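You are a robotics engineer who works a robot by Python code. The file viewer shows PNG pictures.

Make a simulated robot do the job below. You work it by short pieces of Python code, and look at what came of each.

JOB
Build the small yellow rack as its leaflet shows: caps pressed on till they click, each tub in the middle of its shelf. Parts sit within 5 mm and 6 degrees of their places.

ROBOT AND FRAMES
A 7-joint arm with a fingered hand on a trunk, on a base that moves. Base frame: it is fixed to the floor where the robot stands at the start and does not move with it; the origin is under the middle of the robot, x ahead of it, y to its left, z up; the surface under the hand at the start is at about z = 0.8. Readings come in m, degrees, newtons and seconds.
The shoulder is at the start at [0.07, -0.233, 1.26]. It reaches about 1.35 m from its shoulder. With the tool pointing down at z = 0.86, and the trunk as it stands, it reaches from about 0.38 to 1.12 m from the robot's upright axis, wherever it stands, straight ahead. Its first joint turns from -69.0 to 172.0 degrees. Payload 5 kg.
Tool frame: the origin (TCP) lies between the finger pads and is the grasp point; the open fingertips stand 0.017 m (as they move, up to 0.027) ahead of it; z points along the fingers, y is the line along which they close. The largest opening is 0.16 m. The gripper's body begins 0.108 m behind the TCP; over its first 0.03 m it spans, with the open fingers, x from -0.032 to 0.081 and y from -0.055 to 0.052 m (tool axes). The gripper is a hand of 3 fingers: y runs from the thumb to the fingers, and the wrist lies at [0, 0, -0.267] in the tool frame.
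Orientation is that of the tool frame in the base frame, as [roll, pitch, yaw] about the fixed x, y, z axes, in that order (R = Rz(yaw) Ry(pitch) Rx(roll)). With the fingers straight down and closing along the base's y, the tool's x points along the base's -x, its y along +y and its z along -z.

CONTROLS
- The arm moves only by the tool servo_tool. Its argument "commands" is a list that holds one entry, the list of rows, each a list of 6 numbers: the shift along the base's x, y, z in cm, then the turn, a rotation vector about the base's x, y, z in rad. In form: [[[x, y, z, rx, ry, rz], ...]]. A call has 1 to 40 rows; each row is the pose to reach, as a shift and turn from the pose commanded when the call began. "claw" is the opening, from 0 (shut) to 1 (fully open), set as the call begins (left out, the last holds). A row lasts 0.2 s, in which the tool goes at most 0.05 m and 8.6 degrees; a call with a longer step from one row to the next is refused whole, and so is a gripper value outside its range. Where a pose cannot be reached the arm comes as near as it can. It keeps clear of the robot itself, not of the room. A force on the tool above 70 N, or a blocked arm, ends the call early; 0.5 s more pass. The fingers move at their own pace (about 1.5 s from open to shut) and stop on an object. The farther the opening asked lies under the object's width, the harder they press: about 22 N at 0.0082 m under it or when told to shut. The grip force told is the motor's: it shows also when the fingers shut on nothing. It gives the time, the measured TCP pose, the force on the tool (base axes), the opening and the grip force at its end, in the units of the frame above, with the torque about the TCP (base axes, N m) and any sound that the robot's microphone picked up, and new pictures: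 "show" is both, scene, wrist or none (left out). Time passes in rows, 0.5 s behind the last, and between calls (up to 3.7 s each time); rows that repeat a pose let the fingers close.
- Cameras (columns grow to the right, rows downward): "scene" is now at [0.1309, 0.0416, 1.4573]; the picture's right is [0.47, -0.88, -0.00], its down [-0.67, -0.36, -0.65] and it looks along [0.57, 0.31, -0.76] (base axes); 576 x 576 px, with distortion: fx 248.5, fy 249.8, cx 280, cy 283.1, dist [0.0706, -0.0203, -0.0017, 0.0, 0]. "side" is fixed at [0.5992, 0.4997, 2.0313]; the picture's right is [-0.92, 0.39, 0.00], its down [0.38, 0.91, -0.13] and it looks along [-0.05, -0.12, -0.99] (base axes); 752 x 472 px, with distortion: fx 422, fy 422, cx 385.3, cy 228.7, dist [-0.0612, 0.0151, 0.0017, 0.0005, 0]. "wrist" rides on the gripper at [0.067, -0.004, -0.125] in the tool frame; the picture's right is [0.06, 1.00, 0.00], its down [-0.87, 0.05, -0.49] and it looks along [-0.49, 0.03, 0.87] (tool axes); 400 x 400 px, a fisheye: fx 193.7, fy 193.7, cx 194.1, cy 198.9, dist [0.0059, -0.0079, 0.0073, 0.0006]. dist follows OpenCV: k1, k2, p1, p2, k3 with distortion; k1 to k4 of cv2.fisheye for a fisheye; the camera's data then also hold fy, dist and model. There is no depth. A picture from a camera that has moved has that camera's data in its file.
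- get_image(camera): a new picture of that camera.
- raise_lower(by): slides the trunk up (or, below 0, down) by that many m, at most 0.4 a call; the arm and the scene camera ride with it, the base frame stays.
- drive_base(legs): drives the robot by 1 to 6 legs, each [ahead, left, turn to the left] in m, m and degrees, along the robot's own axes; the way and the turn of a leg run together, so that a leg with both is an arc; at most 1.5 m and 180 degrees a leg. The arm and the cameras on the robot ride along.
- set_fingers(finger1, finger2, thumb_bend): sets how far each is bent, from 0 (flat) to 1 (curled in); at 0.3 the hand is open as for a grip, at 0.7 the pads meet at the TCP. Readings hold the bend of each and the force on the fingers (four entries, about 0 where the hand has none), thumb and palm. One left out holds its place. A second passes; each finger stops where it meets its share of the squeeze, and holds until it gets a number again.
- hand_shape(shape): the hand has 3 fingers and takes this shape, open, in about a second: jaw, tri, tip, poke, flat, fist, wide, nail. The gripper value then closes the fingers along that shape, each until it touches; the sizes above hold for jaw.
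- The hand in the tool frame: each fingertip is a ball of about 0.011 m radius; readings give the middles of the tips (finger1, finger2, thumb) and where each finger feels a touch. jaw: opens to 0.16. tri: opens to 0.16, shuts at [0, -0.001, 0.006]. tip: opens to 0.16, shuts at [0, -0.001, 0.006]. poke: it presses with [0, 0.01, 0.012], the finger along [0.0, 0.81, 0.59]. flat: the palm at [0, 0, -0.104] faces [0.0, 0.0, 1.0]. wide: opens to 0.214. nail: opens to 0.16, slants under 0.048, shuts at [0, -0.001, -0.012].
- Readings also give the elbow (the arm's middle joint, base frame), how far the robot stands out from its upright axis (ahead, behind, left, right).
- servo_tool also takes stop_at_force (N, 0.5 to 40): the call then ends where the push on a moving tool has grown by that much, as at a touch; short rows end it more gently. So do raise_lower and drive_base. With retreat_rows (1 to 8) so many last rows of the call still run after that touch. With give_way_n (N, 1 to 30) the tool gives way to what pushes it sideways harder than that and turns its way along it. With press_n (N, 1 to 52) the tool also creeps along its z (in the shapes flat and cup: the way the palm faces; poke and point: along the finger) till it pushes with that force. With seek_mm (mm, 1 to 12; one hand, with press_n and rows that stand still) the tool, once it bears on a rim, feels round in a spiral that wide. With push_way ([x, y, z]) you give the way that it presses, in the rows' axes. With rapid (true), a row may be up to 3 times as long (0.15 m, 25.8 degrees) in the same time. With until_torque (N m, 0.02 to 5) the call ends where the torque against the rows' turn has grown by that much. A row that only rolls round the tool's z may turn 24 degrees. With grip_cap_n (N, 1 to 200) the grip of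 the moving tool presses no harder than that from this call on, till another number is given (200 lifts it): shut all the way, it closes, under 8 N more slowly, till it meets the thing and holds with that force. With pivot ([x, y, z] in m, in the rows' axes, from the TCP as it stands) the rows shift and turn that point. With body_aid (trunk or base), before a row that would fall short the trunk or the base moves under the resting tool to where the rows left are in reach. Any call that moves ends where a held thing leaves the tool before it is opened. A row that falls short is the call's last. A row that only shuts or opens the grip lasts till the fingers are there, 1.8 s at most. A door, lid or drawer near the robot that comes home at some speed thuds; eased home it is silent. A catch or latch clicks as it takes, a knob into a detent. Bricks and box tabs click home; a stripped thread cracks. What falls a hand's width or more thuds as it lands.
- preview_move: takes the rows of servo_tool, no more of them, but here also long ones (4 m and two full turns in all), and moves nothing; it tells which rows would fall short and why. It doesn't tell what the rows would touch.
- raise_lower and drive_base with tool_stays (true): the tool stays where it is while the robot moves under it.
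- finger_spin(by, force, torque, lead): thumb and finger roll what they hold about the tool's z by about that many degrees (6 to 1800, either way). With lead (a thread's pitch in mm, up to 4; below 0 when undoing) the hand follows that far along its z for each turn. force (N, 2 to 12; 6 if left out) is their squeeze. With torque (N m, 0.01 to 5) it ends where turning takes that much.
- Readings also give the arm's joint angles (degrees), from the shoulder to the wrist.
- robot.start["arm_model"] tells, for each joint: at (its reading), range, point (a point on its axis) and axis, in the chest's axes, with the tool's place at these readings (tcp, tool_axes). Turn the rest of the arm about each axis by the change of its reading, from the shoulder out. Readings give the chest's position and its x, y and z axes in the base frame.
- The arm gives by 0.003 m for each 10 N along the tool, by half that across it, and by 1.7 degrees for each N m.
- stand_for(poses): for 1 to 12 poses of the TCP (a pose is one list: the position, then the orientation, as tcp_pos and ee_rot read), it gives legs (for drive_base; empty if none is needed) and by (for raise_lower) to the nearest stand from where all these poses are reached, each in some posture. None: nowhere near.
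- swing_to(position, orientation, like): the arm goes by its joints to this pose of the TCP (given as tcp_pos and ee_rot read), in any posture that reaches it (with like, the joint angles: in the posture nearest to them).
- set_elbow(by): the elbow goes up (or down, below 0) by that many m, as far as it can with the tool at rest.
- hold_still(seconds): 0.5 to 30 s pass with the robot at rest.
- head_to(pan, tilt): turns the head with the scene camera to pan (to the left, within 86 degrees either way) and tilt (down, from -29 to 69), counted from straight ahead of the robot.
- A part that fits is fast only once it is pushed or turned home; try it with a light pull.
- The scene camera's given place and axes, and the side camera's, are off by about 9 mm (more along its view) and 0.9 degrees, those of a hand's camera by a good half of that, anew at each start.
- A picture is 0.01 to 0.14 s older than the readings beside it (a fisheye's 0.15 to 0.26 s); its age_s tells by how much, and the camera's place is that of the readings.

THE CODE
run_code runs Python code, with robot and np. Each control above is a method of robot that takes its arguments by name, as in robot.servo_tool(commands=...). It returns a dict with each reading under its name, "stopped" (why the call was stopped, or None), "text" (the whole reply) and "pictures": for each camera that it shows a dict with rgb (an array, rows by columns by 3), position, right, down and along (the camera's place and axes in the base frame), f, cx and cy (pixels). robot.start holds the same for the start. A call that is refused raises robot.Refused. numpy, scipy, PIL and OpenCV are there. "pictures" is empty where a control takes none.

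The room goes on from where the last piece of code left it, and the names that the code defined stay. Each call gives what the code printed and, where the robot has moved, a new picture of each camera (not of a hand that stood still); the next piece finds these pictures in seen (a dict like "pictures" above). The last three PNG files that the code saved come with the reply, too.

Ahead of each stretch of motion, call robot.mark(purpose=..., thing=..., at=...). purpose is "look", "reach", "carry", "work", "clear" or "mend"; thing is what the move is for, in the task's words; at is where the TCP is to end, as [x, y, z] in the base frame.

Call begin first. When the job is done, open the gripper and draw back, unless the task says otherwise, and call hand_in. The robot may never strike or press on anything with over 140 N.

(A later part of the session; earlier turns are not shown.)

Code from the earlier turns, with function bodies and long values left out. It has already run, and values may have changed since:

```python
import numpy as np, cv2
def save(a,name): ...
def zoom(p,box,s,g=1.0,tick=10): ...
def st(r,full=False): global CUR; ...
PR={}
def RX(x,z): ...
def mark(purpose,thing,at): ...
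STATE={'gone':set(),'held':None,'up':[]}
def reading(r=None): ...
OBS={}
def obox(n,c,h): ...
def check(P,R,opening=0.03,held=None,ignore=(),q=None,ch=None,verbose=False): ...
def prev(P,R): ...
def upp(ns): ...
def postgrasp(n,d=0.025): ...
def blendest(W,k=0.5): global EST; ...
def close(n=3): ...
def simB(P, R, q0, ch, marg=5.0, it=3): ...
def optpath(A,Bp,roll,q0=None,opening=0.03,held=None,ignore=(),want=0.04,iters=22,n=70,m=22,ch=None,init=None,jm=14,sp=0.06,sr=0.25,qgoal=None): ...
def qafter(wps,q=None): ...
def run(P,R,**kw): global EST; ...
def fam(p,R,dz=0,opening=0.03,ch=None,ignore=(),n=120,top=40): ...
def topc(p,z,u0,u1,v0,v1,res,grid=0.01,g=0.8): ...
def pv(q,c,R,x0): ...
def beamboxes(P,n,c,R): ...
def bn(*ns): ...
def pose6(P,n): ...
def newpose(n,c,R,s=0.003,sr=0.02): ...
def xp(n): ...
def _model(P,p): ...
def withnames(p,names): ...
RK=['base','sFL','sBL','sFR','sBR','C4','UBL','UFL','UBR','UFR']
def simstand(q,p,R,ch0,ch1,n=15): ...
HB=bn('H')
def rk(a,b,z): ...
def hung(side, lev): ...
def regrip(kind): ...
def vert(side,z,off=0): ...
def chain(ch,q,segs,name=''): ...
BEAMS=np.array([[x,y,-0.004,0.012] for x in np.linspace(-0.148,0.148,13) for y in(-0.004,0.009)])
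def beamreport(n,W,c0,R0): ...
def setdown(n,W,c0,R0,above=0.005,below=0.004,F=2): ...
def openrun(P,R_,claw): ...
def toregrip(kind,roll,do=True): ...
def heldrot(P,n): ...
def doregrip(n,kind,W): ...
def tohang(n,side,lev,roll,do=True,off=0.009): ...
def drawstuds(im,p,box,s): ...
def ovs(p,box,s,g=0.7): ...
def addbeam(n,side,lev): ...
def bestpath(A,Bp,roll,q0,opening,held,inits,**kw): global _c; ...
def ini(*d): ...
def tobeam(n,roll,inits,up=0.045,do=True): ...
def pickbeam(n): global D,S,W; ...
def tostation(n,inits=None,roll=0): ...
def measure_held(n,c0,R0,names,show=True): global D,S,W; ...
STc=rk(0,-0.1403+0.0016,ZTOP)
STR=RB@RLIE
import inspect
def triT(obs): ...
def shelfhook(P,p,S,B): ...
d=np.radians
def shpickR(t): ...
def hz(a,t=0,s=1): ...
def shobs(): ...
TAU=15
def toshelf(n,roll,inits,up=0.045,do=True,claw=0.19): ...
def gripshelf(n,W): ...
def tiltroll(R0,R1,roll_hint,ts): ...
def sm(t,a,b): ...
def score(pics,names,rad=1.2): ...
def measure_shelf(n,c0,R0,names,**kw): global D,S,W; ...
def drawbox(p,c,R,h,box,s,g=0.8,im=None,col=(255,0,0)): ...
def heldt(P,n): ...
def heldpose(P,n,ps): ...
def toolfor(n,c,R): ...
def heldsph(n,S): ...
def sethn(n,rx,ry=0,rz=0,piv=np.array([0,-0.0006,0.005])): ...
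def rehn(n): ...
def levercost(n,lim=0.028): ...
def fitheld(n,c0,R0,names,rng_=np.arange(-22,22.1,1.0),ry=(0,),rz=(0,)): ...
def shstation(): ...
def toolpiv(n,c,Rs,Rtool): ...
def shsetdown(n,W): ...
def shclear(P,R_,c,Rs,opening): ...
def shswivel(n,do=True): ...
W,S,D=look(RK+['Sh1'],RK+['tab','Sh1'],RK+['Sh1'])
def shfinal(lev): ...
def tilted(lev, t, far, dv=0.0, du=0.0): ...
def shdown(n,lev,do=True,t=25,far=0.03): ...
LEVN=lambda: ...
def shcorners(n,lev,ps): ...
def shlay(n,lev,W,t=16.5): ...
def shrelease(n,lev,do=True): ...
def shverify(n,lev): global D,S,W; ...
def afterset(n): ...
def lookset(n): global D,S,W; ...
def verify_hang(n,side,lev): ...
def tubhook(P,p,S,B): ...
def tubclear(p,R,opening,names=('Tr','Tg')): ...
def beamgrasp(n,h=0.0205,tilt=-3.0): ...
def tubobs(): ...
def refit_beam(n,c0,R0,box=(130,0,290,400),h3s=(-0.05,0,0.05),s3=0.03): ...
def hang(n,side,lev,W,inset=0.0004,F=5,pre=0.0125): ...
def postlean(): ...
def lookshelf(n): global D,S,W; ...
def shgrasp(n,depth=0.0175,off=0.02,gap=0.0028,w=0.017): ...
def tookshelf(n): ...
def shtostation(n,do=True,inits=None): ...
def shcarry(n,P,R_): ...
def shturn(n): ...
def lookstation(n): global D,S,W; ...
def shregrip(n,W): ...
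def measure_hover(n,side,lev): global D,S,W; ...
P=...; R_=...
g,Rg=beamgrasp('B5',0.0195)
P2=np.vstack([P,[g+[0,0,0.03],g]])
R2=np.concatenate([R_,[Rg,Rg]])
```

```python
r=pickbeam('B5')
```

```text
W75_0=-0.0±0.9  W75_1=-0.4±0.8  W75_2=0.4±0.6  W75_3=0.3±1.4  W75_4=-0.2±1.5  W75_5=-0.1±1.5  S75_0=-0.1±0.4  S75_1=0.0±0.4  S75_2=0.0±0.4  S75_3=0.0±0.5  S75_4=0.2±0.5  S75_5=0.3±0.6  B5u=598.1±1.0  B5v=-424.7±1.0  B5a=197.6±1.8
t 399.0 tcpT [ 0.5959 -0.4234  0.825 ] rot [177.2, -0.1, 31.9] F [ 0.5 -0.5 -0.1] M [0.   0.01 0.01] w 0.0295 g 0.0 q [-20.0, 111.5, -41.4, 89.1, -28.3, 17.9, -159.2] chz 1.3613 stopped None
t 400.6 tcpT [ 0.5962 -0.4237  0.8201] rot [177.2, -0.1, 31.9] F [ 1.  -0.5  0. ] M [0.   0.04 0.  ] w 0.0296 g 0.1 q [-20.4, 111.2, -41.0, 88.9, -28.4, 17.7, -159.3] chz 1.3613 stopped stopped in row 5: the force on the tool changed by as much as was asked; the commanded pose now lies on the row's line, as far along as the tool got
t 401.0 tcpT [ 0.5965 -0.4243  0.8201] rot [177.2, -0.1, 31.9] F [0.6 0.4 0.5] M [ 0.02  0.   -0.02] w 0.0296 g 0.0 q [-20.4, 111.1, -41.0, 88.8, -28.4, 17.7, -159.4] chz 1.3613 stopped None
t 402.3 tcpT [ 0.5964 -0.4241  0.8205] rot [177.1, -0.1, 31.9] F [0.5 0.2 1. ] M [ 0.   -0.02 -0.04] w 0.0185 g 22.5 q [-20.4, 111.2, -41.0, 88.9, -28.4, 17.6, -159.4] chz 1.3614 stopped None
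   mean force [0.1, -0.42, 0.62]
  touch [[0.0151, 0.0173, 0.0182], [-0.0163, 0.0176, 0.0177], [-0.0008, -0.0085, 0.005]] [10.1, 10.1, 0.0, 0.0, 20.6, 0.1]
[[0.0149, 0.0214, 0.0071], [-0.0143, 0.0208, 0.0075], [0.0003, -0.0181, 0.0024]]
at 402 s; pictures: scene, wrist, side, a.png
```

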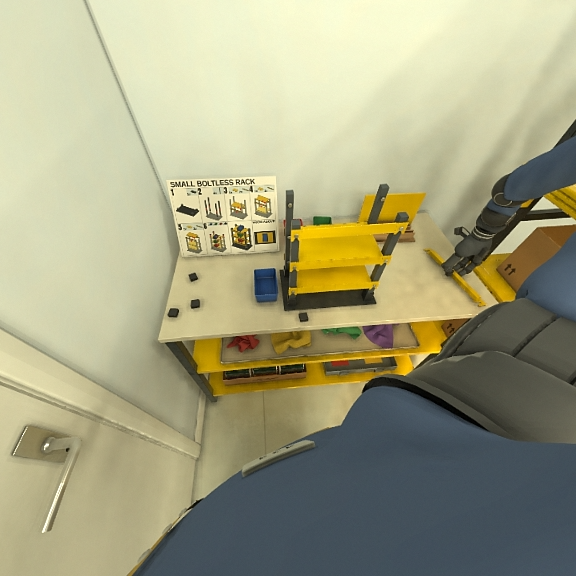

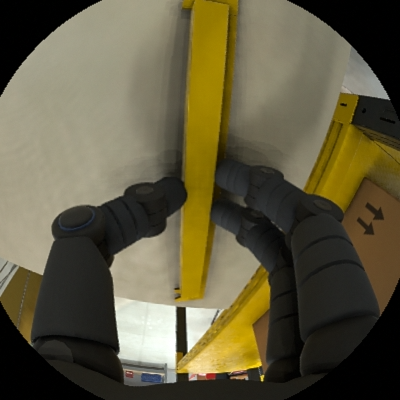

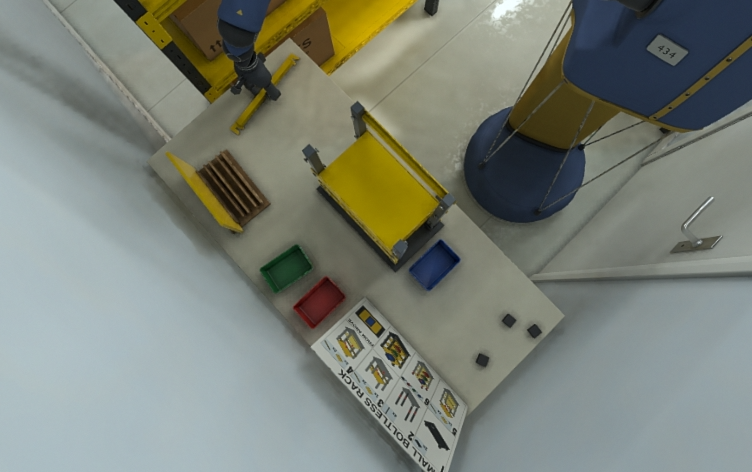

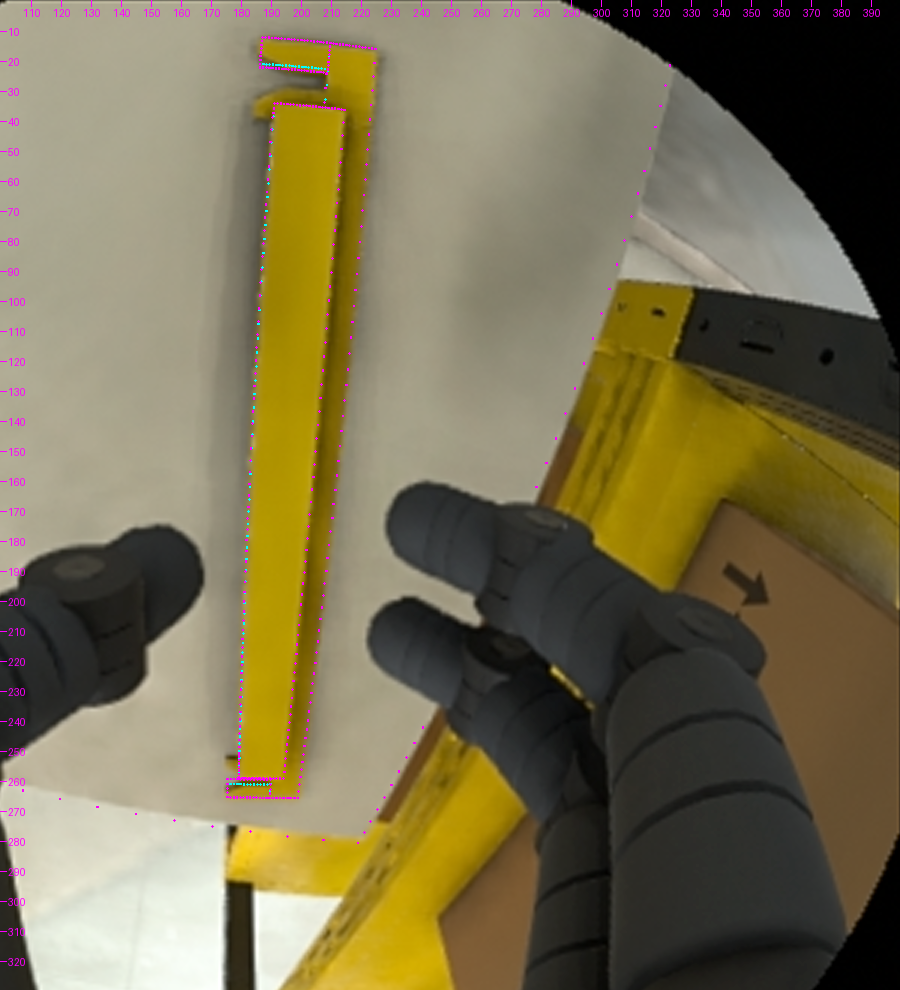

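```python
OBS.pop('beams',None)
P,R_=tostation('B5',do=False); q=check(P,R_,0.02,heldsph('B5',BEAMS),verbose=True)
```

```text
rows 22 ik True margin (3, 2) qend [  -6.  143.  -16.  120.  -44.   32. -117.] elbow [ 0.23 -0.18  1.8 ]
   [(('held', 'UBR'), (0.008, 21)), (('held', 'UFR'), (0.008, 21)), (('held', 'table'), (0.018, 0)), (('held', 'hB4'), (0.024, 21)), (('hand', 'table'), (0.029, 0)), (('hand', 'UFR'), (0.036, 21)), (('hand', 'UBR'), (0.037, 21))]
every row is in reach
0 [ 0.596 -0.424  0.821] [ -21.  111.  -40.   89.  -29.   18. -160.] True (-0.006, 'held', 'table') [ 0.32 -0.35  1.51]
1 [ 0.596 -0.424  0.825] [ -21.  111.  -40.   89.  -29.   18. -159.] True (-0.002, 'held', 'table') [ 0.32 -0.35  1.52]
2 [ 0.596 -0.424  0.832] [ -20.  112.  -41.   89.  -29.   18. -159.] True (0.005, 'held', 'table') [ 0.32 -0.34  1.52]
3 [ 0.596 -0.424  0.845] [ -19.  113.  -42.   90.  -29.   19. -159.] True (0.018, 'held', 'table') [ 0.32 -0.34  1.54]
4 [ 0.596 -0.42   0.864] [ -18.  115.  -43.   91.  -29.   19. -158.] True (0.037, 'held', 'table') [ 0.31 -0.34  1.55]
5 [ 0.595 -0.407  0.892] [ -15.  118.  -44.   94.  -29.   20. -156.] True (0.06, 'held', 'stand') [ 0.31 -0.33  1.58]
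6 [ 0.595 -0.392  0.923] [ -13.  120.  -45.   96.  -30.   21. -154.] True (0.078, 'held', 'stand') [ 0.3  -0.32  1.6 ]
7 [ 0.594 -0.377  0.954] [ -11.  123.  -45.   99.  -31.   21. -151.] True (0.103, 'held', 'stand') [ 0.29 -0.31  1.63]
8 [ 0.594 -0.361  0.986] [ -10.  125.  -44.  101.  -32.   22. -149.] True (0.131, 'held', 'stand') [ 0.28 -0.3   1.65]
9 [ 0.593 -0.346  1.017] [  -8.  128.  -44.  103.  -34.   24. -147.] True (0.16, 'held', 'Sh3') [ 0.27 -0.29  1.67]
10 [ 0.592 -0.33   1.048] [  -7.  130.  -43.  105.  -35.   25. -145.] True (0.169, 'held', 'Sh3') [ 0.26 -0.28  1.7 ]
11 [ 0.592 -0.315  1.079] [  -5.  133.  -42.  106.  -36.   27. -143.] True (0.171, 'hand', 'UBR') [ 0.25 -0.27  1.72]
12 [ 0.591 -0.299  1.11 ] [  -4.  135.  -41.  107.  -38.   28. -140.] True (0.156, 'hand', 'UBR') [ 0.24 -0.26  1.74]
13 [ 0.59  -0.282  1.139] [  -3.  137.  -39.  108.  -39.   30. -138.] True (0.141, 'hand', 'UBR') [ 0.23 -0.24  1.75]
14 [ 0.589 -0.26   1.158] [  -3.  139.  -37.  110.  -40.   31. -136.] True (0.124, 'hand', 'UBR') [ 0.22 -0.23  1.76]
15 [ 0.588 -0.233  1.17 ] [  -2.  140.  -35.  112.  -41.   32. -134.] True (0.107, 'hand', 'UBR') [ 0.22 -0.23  1.77]
16 [ 0.587 -0.207  1.182] [  -2.  141.  -33.  113.  -41.   32. -132.] True (0.094, 'hand', 'UBR') [ 0.21 -0.22  1.78]
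17 [ 0.586 -0.18   1.194] [  -3.  142.  -30.  115.  -42.   33. -129.] True (0.084, 'hand', 'UBR') [ 0.21 -0.21  1.79]
18 [ 0.585 -0.154  1.205] [  -3.  143.  -27.  116.  -42.   33. -127.] True (0.07, 'held', 'UBR') [ 0.21 -0.2   1.8 ]
19 [ 0.584 -0.127  1.217] [  -3.  144.  -24.  117.  -44.   34. -125.] True (0.05, 'held', 'UBR') [ 0.21 -0.19  1.8 ]
20 [ 0.583 -0.103  1.225] [  -3.  144.  -21.  118.  -45.   34. -123.] True (0.038, 'held', 'UBR') [ 0.21 -0.19  1.8 ]
21 [ 0.583 -0.085  1.221] [  -4.  144.  -19.  119.  -45.   34. -120.] True (0.028, 'held', 'UBR') [ 0.22 -0.19  1.8 ]
22 [ 0.583 -0.071  1.211] [  -5.  144.  -18.  119.  -45.   33. -119.] True (0.017, 'held', 'UBR') [ 0.23 -0.18  1.8 ]
23 [ 0.583 -0.06   1.204] [  -6.  143.  -17.  120.  -44.   32. -117.] True (0.009, 'held', 'UBR') [ 0.23 -0.18  1.8 ]
24 [ 0.583 -0.058  1.202] [  -6.  143.  -16.  120.  -44.   32. -117.] True (0.008, 'held', 'UBR') [ 0.23 -0.18  1.8 ]
rows 25 ik True margin (3, 2) qend [  -6.  143.  -16.  120.  -44.   32. -117.] elbow [ 0.23 -0.18  1.8 ]
   [(('held', 'table'), (-0.006, 0)), (('hand', 'table'), (0.004, 0)), (('held', 'UBR'), (0.008, 24)), (('held', 'UFR'), (0.008, 24)), (('held', 'hB4'), (0.024, 24)), (('hand', 'UFR'), (0.036, 24)), (('hand', 'UBR'), (0.037, 24))]
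at 402 s; pictures: scene, wrist, side
```

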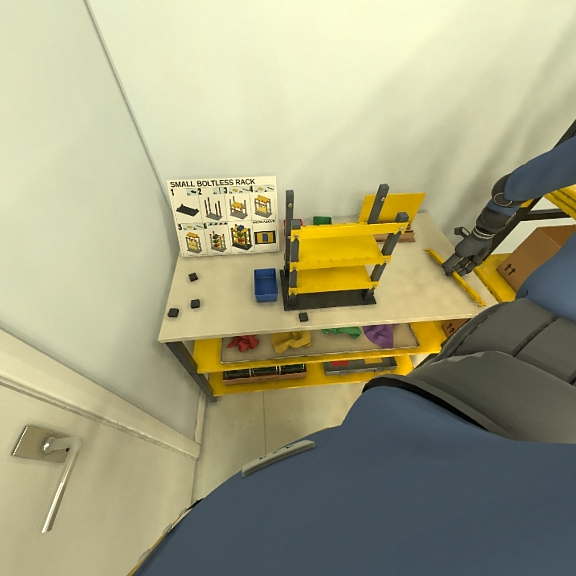

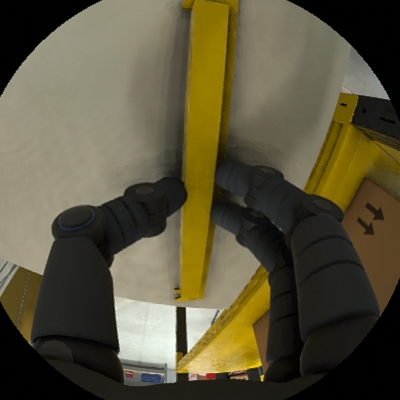

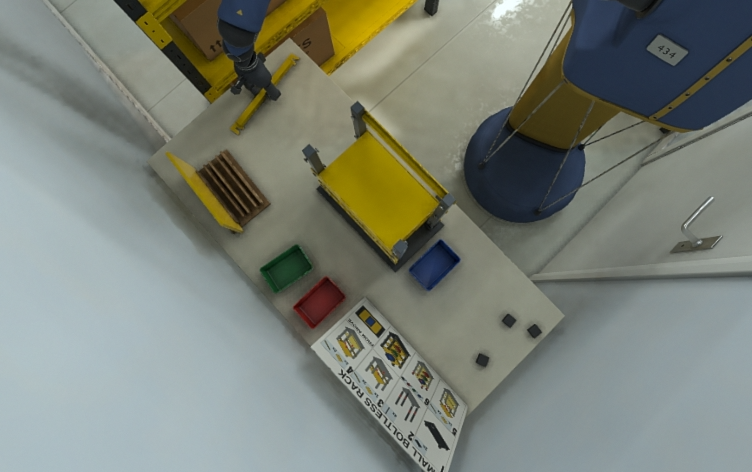

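```python
mark('carry','beam',P[-1]-[0,0,0.016]); r=run(P,R_); print(r['touch'],r['finger forces'])
```

```text
t 407.8 tcpT [ 0.5833 -0.058   1.2034] rot [176.5, -0.2, 21.4] F [-0.1 -0.6 -1.7] M [-0.04  0.03  0.  ] w 0.0181 g 22.4 q [-2.6, 133.6, -9.8, 119.9, -58.8, 28.7, -120.5] chz 1.3614 stopped None
[[0.0144, 0.0107, 0.0081], [-0.0153, 0.0114, 0.0064], [-0.0004, -0.0099, 0.0053]] [11.8, 11.3, 0.0, 0.1, 18.9, 0.0]
at 408 s; pictures: scene, wrist, side
```

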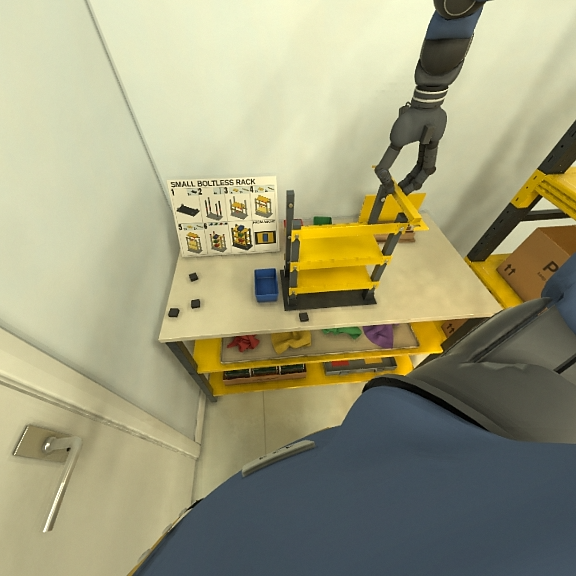

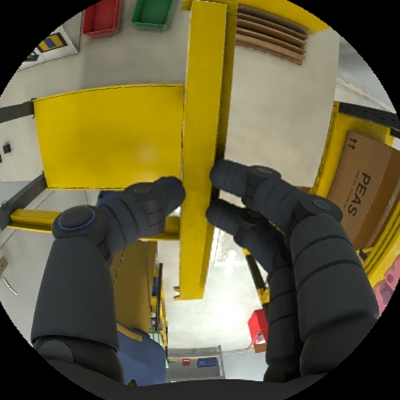

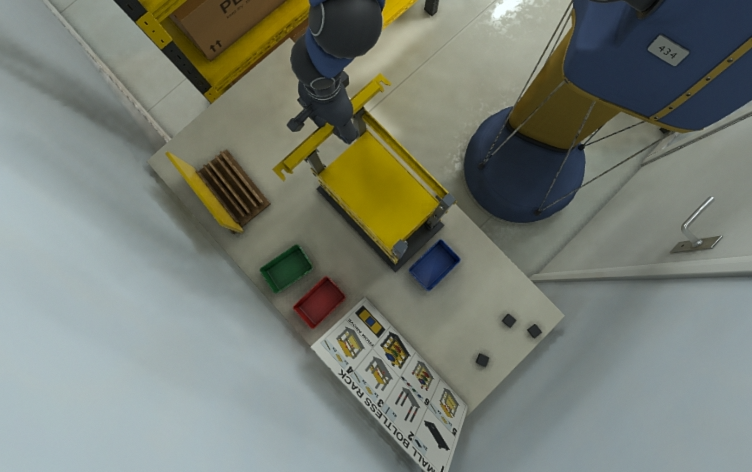

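```python
PR['B5h3']=0.14; measure_held('B5',STc,STR,RK+HB,show=False); save(ovs(W,(100,0,300,330),3),'a.png')
```

```text
W76_0=-0.9±0.3  W76_1=-1.1±0.5  W76_2=-0.1±0.6  W76_3=0.2±1.4  W76_4=0.2±1.3  W76_5=0.0±1.2  S76_0=-0.1±0.4  S76_1=-0.0±0.4  S76_2=0.2±0.4  S76_3=-0.1±0.5  S76_4=0.1±0.5  S76_5=0.3±0.7  B5h0=0.1±0.5  B5h1=-0.8±0.1  B5h2=18.6±0.5  B5h3=99.5±7.8  B5h4=-2.3±3.8  B5h5=-2.4±1.0
tool [ 0.5833 -0.056   1.2018] rd [ 0.5833 -0.058   1.2034] est [ 0.5832 -0.0576  1.2022]
beam-target mm (rack u,v,z) [ 0.3  1.6 15.6] rot deg [ 1.98 -0.01  0.29]
at 408 s; pictures: a.png
```

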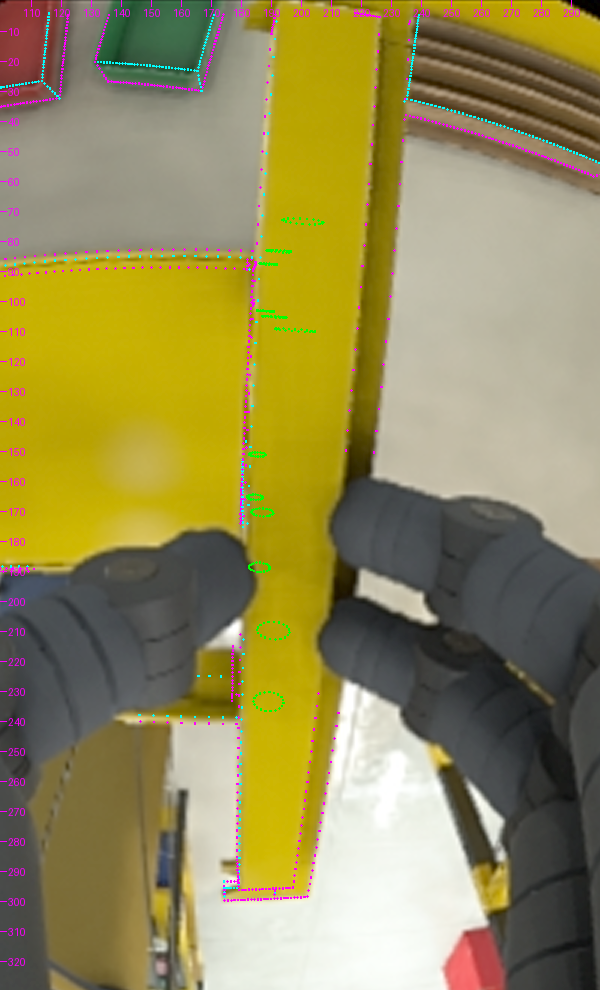

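```python
r=setdown('B5',W,STc,STR)
c,R=heldpose(PR,'B5',reading())
if r['stopped'] and abs(c[2]-STc[2])<0.0045:
    r=toregrip('B',180); afterset('B5')
```

```text
t 409.0 tcpT [ 0.583  -0.0598  1.1923] rot [174.8, -0.3, 21.1] F [-0.4 -0.5 -1.4] M [ 0.03 -0.    0.  ] w 0.0181 g 21.8 q [-4.2, 133.9, -9.4, 120.5, -58.8, 26.8, -119.4] chz 1.3614 stopped None
   reading-est [-0.0001 -0.0029  0.0012] 0.53
t 410.6 tcpT [ 0.584  -0.0602  1.187 ] rot [174.8, -0.3, 21.1] F [-0.1 -0.4 -0.7] M [-0.   -0.01  0.01] w 0.0176 g 21.7 q [-4.7, 133.6, -9.3, 120.5, -58.6, 26.4, -119.2] chz 1.3614 stopped stopped in row 5: the force on the tool changed by as much as was asked; the commanded pose now lies on the row's line, as far along as the tool got
  rest offset [ 1.  -3.1  0.9] [[0.0143, 0.0109, 0.0081], [-0.0156, 0.0114, 0.0067], [0.0007, -0.01, 0.0048]]
opt cost 1.76
rows 26 ik True margin (12, 2) qend [ 116.  112. -117.   95.  -42.   76.   45.] elbow [ 0.1  -0.45  1.26]
   [(('hand', 'onTop'), (0.011, 0)), (('hand', 'UBR'), (0.044, 12)), (('hand', 'UFR'), (0.044, 17)), (('hand', 'hB4'), (0.059, 16))]
every row is in reach
t 417.7 tcpT [ 0.5844 -0.1123  1.174 ] rot [90.1, -0.4, -158.7] F [-0.6  0.1 -0.9] M [0.02 0.02 0.02] w 0.0404 g 0.1 q [101.6, 111.1, -112.7, 97.4, -17.6, 77.5, 60.9] chz 1.361 stopped None
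at 418 s; pictures: scene, wrist, side
```

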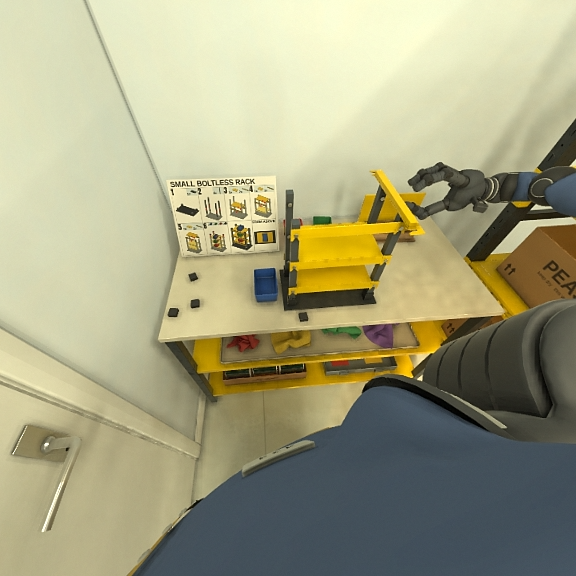

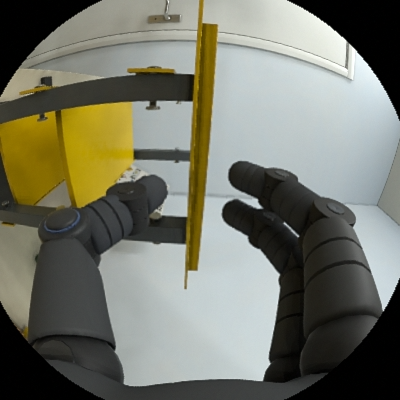

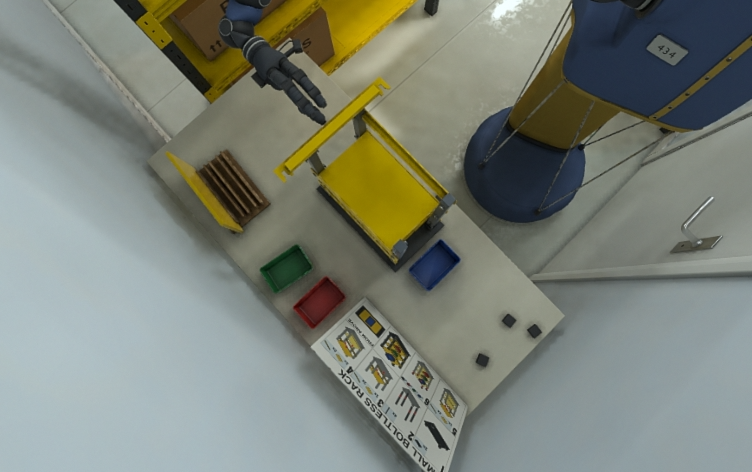

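```python
if STATE['held'] is None and lookset('B5'):
    g,Rg=doregrip('B5','B',W)
    if 0.009<CUR['width']<0.017 and CUR['grip_force']>15: r=tohang('B5',+1,2,-90,off=0.017)
```

```text
W77_0=-0.4±0.2  W77_1=0.5±0.2  W77_2=1.5±0.2  W77_3=4.1±0.9  W77_4=0.2±1.1  W77_5=-0.7±0.8  S77_0=-0.1±0.4  S77_1=0.0±0.4  S77_2=0.1±0.3  S77_3=-0.1±0.5  S77_4=0.1±0.5  S77_5=0.1±0.6  B5x0=583.0±0.3  B5x1=-57.6±0.1  B5x2=1167.3±0.2  B5x3=-1.2±4.0  B5x4=2.3±0.9  B5x5=0.2±1.6
vs station [-0.2  0.4 -0.2]
t 418.9 tcpT [ 0.5809 -0.0658  1.176 ] rot [90.1, 0.0, -158.6] F [ 0.  -1.1  0.6] M [-0.    0.02 -0.02] w 0.0344 g 0.1 q [104.8, 111.0, -115.2, 101.9, -16.1, 72.4, 62.6] chz 1.3611 stopped None
   reading-est [-0.0022 -0.0022  0.0012] 0.15
t 420.6 tcpT [ 0.5825 -0.0642  1.1755] rot [90.1, 0.1, -158.6] F [ 0.2 -0.2  0.2] M [ 0.05 -0.04 -0.02] w 0.0126 g 22.0 q [104.9, 111.0, -115.3, 101.9, -16.0, 72.3, 62.8] chz 1.3611 stopped None
   mean force [-0.07, 0.11, 0.48]
  touch [[0.0151, 0.0072, 0.0059], [-0.0149, 0.0075, 0.0061], [-0.0006, -0.0087, 0.0043]] [9.2, 9.8, 0.0, 0.1, 18.0, 0.1]
opt cost 1.50
rows 20 ik True margin (11, 5) qend [-26. 133.  14. 109. -59.  29. -23.] elbow [ 0.37 -0.19  1.69]
   [(('held', 'UBL'), (-0.004, 19)), (('held', 'UBR'), (-0.004, 19)), (('held', 'UFR'), (0.01, 0)), (('held', 'hB4'), (0.026, 0)), (('hand', 'UFR'), (0.039, 0)), (('hand', 'UBR'), (0.041, 0)), (('hand', 'hB4'), (0.059, 0))]
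every row is in reach
t 426.0 tcpT [0.6749 0.0802 1.169 ] rot [179.8, 0.2, -68.4] F [-0.2 -1.1 -1.9] M [ 0.03 -0.01 -0.01] w 0.0121 g 22.1 q [-23.9, 133.9, 10.7, 110.4, -56.3, 29.7, -22.4] chz 1.362 stopped None
at 426 s; pictures: scene, wrist, side
```

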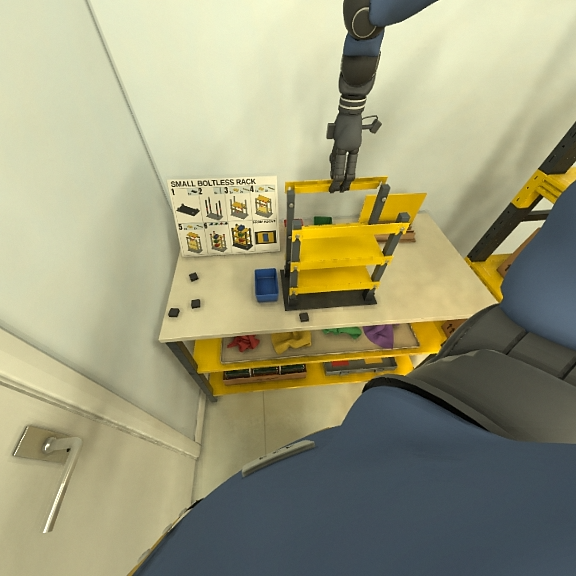

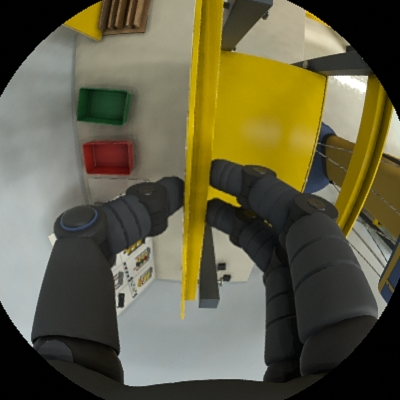

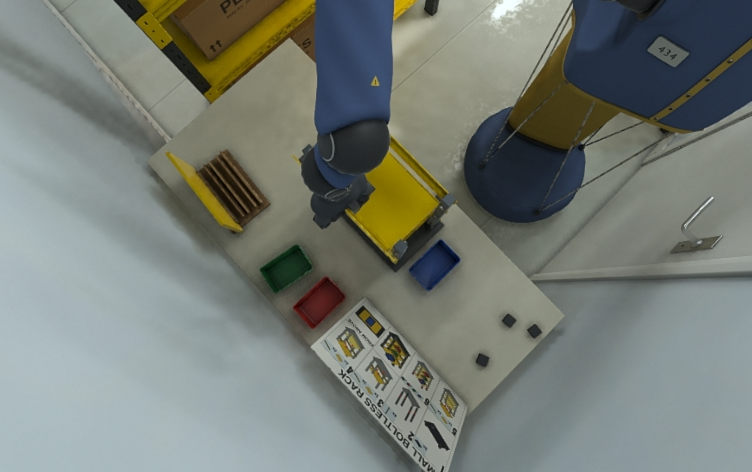

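```python
measure_hover('B5',1,2); save(ovs(S,(270,160,410,230),7),'b.png')
```

```text
[[127.3022   0.       0.       0.05     0.    ]
 [118.9842   0.      -0.003    0.05     0.    ]
 [112.7184  -0.0005   0.       0.05     0.    ]
 [103.2168  -0.0005  -0.003    0.05     0.    ]]
[284, 284, 233]
W78_0=-1.4±0.3  W78_1=-0.8±0.4  W78_2=1.3±0.4  W78_3=-0.7±1.3  W78_4=0.2±1.3  W78_5=0.7±1.2  S78_0=-0.1±0.4  S78_1=-0.0±0.4  S78_2=0.1±0.4  S78_3=0.1±0.5  S78_4=0.2±0.5  S78_5=0.2±0.6  B5h0=0.8±0.7  B5h1=-7.5±0.1  B5h2=8.0±0.4  B5h3=27.0±7.5  B5h4=-2.6±3.0  B5h5=-2.4±0.6
tool [0.6773 0.0824 1.1677] rd [0.6749 0.0802 1.169 ] est [0.6764 0.0816 1.1675]
beam-target mm (rack u,v,z) [17.9  0.1 28.1] rot deg [ 0.41 -1.48  0.34]
FLtu=1.8 FLtv=3.4 FRtu=-0.4 FRtv=1.0 BLtu=-1.6 BLtv=2.7 BRtu=-0.1 BRtv=0.6
at 426 s; pictures: a.png, b.png
```

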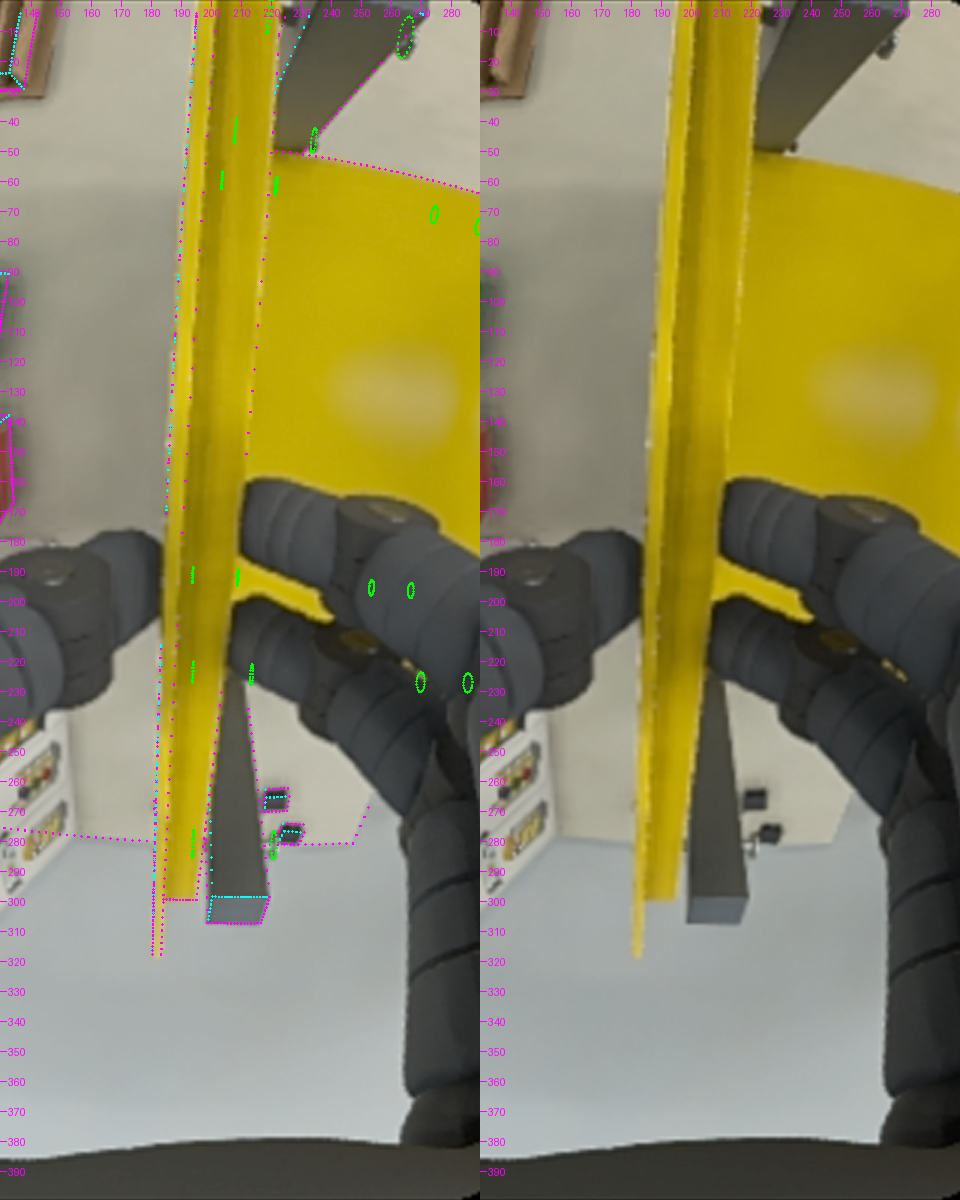

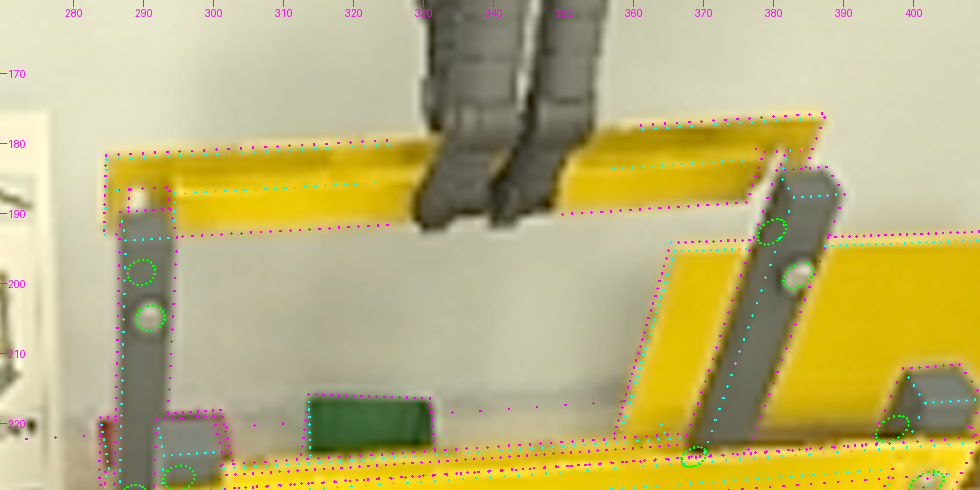

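```python
r=hang('B5',1,2,W,pre=0.013)
```

```text
t 427.7 tcpT [0.6582 0.0809 1.1687] rot [178.6, -0.3, -68.7] F [-1.4  0.3 -1. ] M [ 0.01  0.02 -0.03] w 0.0121 g 22.0 q [-23.4, 133.9, 10.6, 112.0, -57.0, 30.2, -21.4] chz 1.3619 stopped None
   reading-est [-0.0009 -0.0013  0.003 ] 0.24
t 430.4 tcpT [0.6564 0.0793 1.1408] rot [178.6, -0.3, -68.7] F [-0.4 -0.4  1.3] M [-0.03 -0.01  0.01] w 0.0122 g 21.7 q [-25.3, 133.1, 10.5, 112.6, -55.7, 28.0, -20.7] chz 1.3619 stopped stopped in row 11: the force on the tool changed by as much as was asked; the commanded pose now lies on the row's line, as far along as the tool got
  rest offset [-3.1 -2.9  1.1] [[0.0157, 0.0067, 0.0064], [-0.0144, 0.0072, 0.006], [0.0006, -0.0099, 0.0042]]
at 430 s; pictures: scene, wrist, side
```

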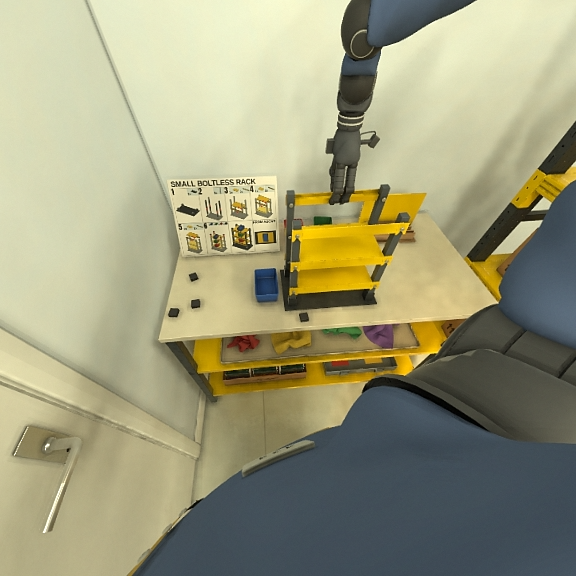

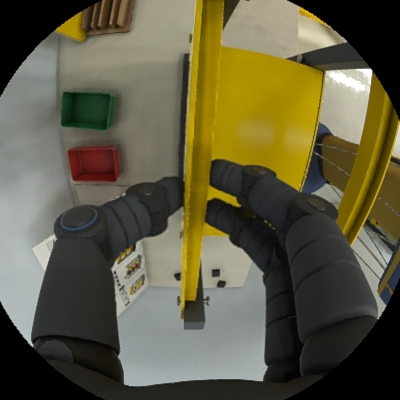

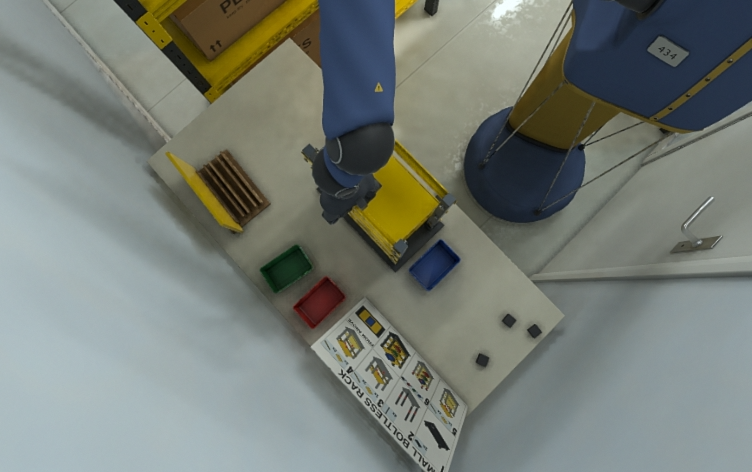

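```python
verify_hang('B5',1,2); postlean()
save(np.hstack([ovs(S,(275,170,405,225),6),zoom(S,(275,170,405,225),6,0.9)]),'c.png')
```

```text
W79_0=-1.5±0.3  W79_1=-1.0±0.4  W79_2=1.3±0.3  W79_3=0.1±1.2  W79_4=0.8±1.1  W79_5=1.3±0.9  S79_0=-0.2±0.4  S79_1=-0.1±0.4  S79_2=0.1±0.4  S79_3=0.0±0.5  S79_4=0.1±0.5  S79_5=-0.4±0.6  B5h0=1.4±0.7  B5h1=-8.3±0.1  B5h2=7.6±0.5  B5h3=70.4±4.5  B5h4=-7.0±4.1  B5h5=-4.1±0.7
tool [0.6582 0.0814 1.1395] rd [0.6564 0.0793 1.1408] est [0.6564 0.0793 1.1408]
beam-target mm (rack u,v,z) [-0.6 -1.5  0.2] rot deg [ 0.09 -2.39  0.09]
[[144.9338   0.       0.       0.       0.    ]
 [129.267    0.      -0.003    0.       0.    ]
 [118.9037  -0.001   -0.003    0.05     0.    ]
 [117.2521   0.0005   0.       0.       0.    ]]
[182, 183, 185]
W79_0=-1.5±0.3  W79_1=-1.0±0.4  W79_2=1.2±0.3  W79_3=0.1±1.2  W79_4=0.8±1.1  W79_5=1.3±0.9  S79_0=-0.2±0.4  S79_1=-0.1±0.4  S79_2=0.1±0.4  S79_3=0.0±0.5  S79_4=0.1±0.5  S79_5=-0.4±0.6  B5h0=1.5±0.7  B5h1=-8.3±0.1  B5h2=7.6±0.5  B5h3=69.7±4.5  B5h4=-7.6±4.2  B5h5=-3.9±0.7
tool [0.6582 0.0814 1.1396] rd [0.6564 0.0793 1.1408] est [0.6564 0.0793 1.1408]
beam-target mm (rack u,v,z) [-0.6 -1.5  0.3] rot deg [ 0.13 -2.35  0.09]
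FLtu=2.5 FLtv=3.3 FRtu=0.1 FRtv=-1.5 BLtu=-1.2 BLtv=-2.9 BRtu=-0.2 BRtv=-4.1
at 430 s; pictures: a.png, b.png, c.png
```

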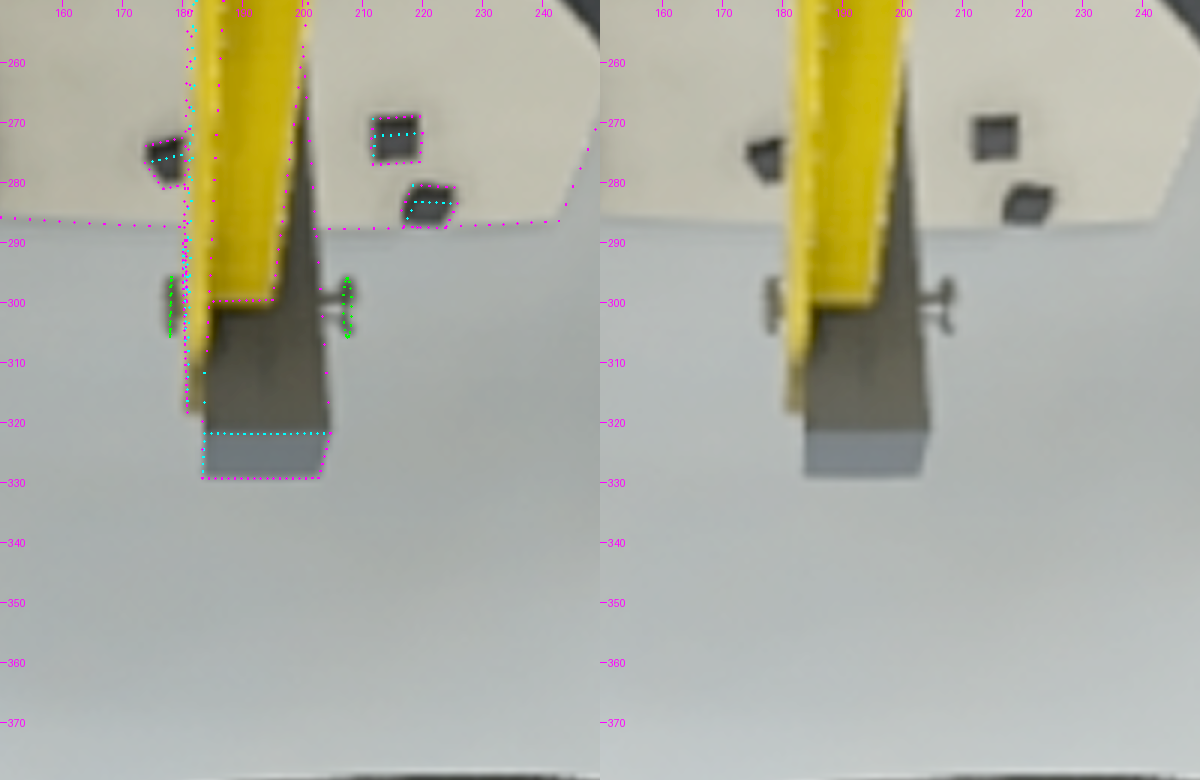

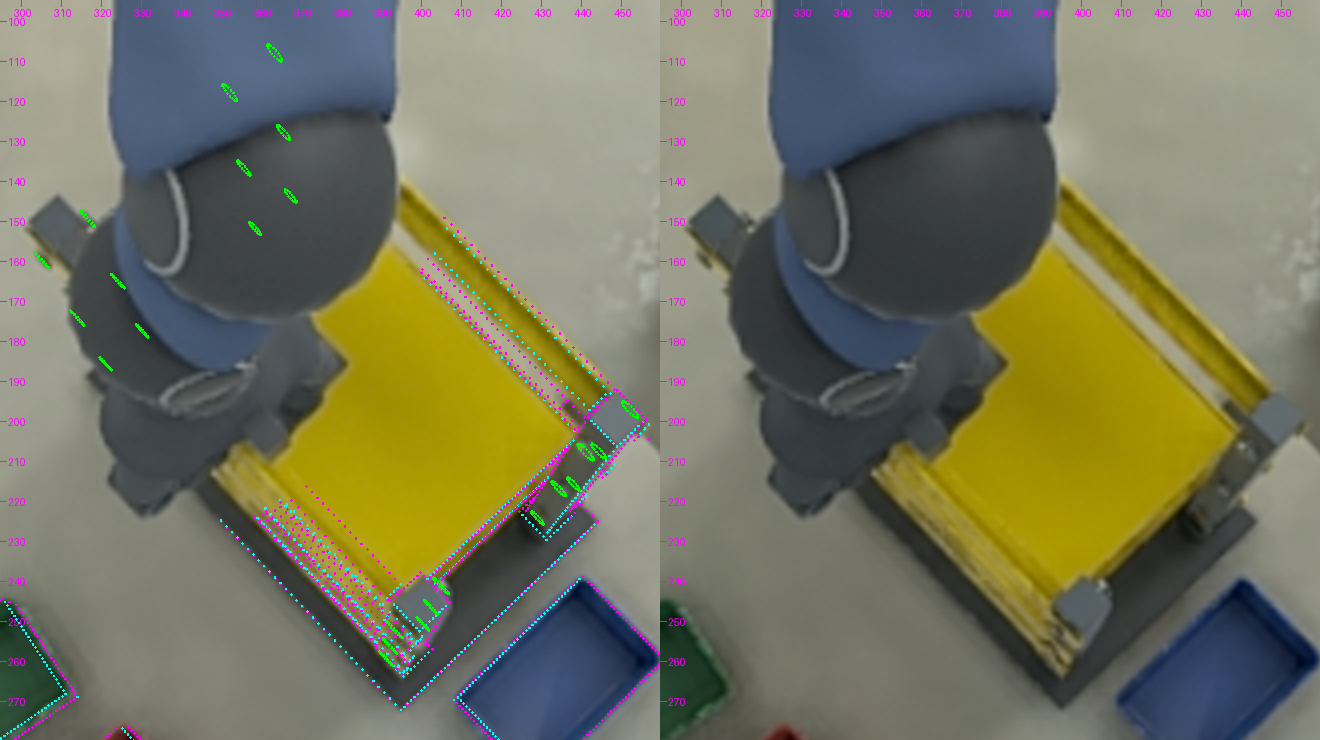

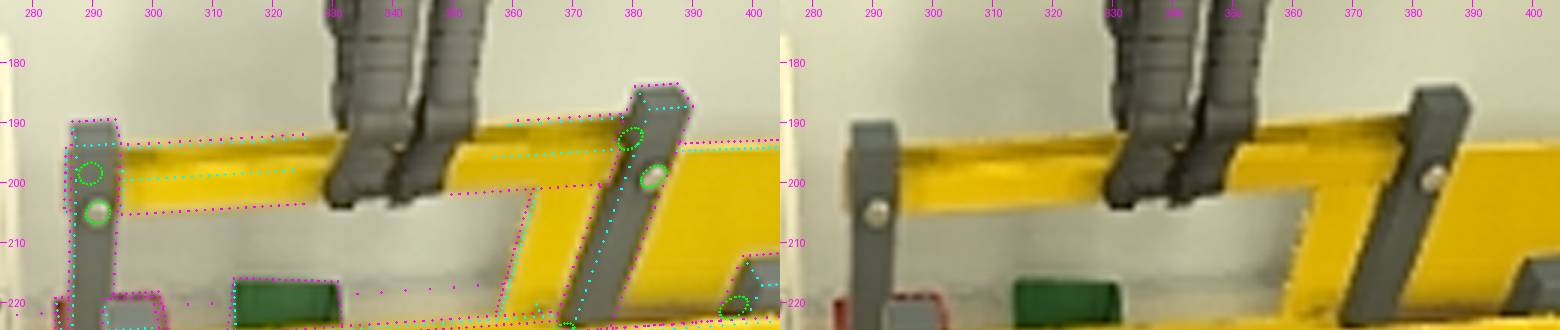

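```python
addbeam('B5',1,2); LAM=0
def shgrasp(n,depth=0.033,off=0.02,gap=0.005,w=0.0195):
    c,R=pose6(PR,n); L,Up,N=R.T
    z=-Up*np.cos(d(TAU))-L*np.sin(d(TAU)); x=np.cross(-N,z); Rg=RX(x,z)
    tip=c+L*off+Up*(PR['shW']/2-depth)+N*(0.0047+gap+0.011)
    return tip-Rg@[0,-(w/2+0.012),0.0045],Rg
exec(inspect.getsource(toshelf).replace("h=g+[0,0,0.055]","h=g+[0,0,0.068]"))
P,R_=toshelf('Sh3',0,[ini((0.04,0.02,0.05),(0.05,0.03,0.08),(0.02,0.02,0.05))],up=0.055,do=False); print(P.round(3))
g,Rg=shgrasp('Sh3'); P2=np.vstack([P,[g+[0,0,0.03],g]]); R2=np.concatenate([R_,[Rg,Rg]]); q=check(P2[3:],R2[3:],0.02,ignore=('Sh3',))
if prev(P2,R2): mark('reach','shelf',g); r=openrun(P,R_,0.2)
```

```text
costs [1.46]
rows 15 ik True margin (6, 1) qend [-60. 137.  -0.  58. -47.  39. -48.] elbow [ 0.52 -0.09  1.53]
   [(('hand', 'hB5'), (0.007, 0)), (('hand', 'Sh3'), (0.022, 14)), (('hand', 'UBR'), (0.029, 5)), (('hand', 'wallb'), (0.036, 14))]
every row is in reach
[[ 0.656  0.079  1.146]
 [ 0.657  0.079  1.166]
 [ 0.662  0.074  1.189]
 [ 0.684  0.054  1.198]
 [ 0.712  0.028  1.193]
 [ 0.737  0.001  1.179]
 [ 0.76  -0.025  1.161]
 [ 0.78  -0.052  1.14 ]
 [ 0.799 -0.081  1.12 ]
 [ 0.818 -0.11   1.101]
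 [ 0.837 -0.14   1.083]
 [ 0.857 -0.168  1.065]
 [ 0.878 -0.196  1.045]
 [ 0.9   -0.221  1.026]
 [ 0.916 -0.239  1.01 ]
 [ 0.921 -0.243  1.006]]
rows 15 ik False margin (3, 1) qend [-63. 136.  -1.  60. -43.  39. -44.] elbow [ 0.52 -0.09  1.51]
   [(('hand', 'hB5'), (0.03, 0)), (('hand', 'UBR'), (0.031, 3)), (('hand', 'wallb'), (0.038, 14))]
every row is in reach
t 435.1 tcpT [ 0.9211 -0.2416  1.0082] rot [180.0, -14.9, -72.4] F [-0.1 -0.1 -0.7] M [ 0.05 -0.02  0.  ] w 0.0324 g 0.0 q [-59.0, 136.7, -1.3, 59.5, -46.6, 39.4, -46.9] chz 1.3618 stopped None
at 435 s; pictures: scene, wrist, side
```

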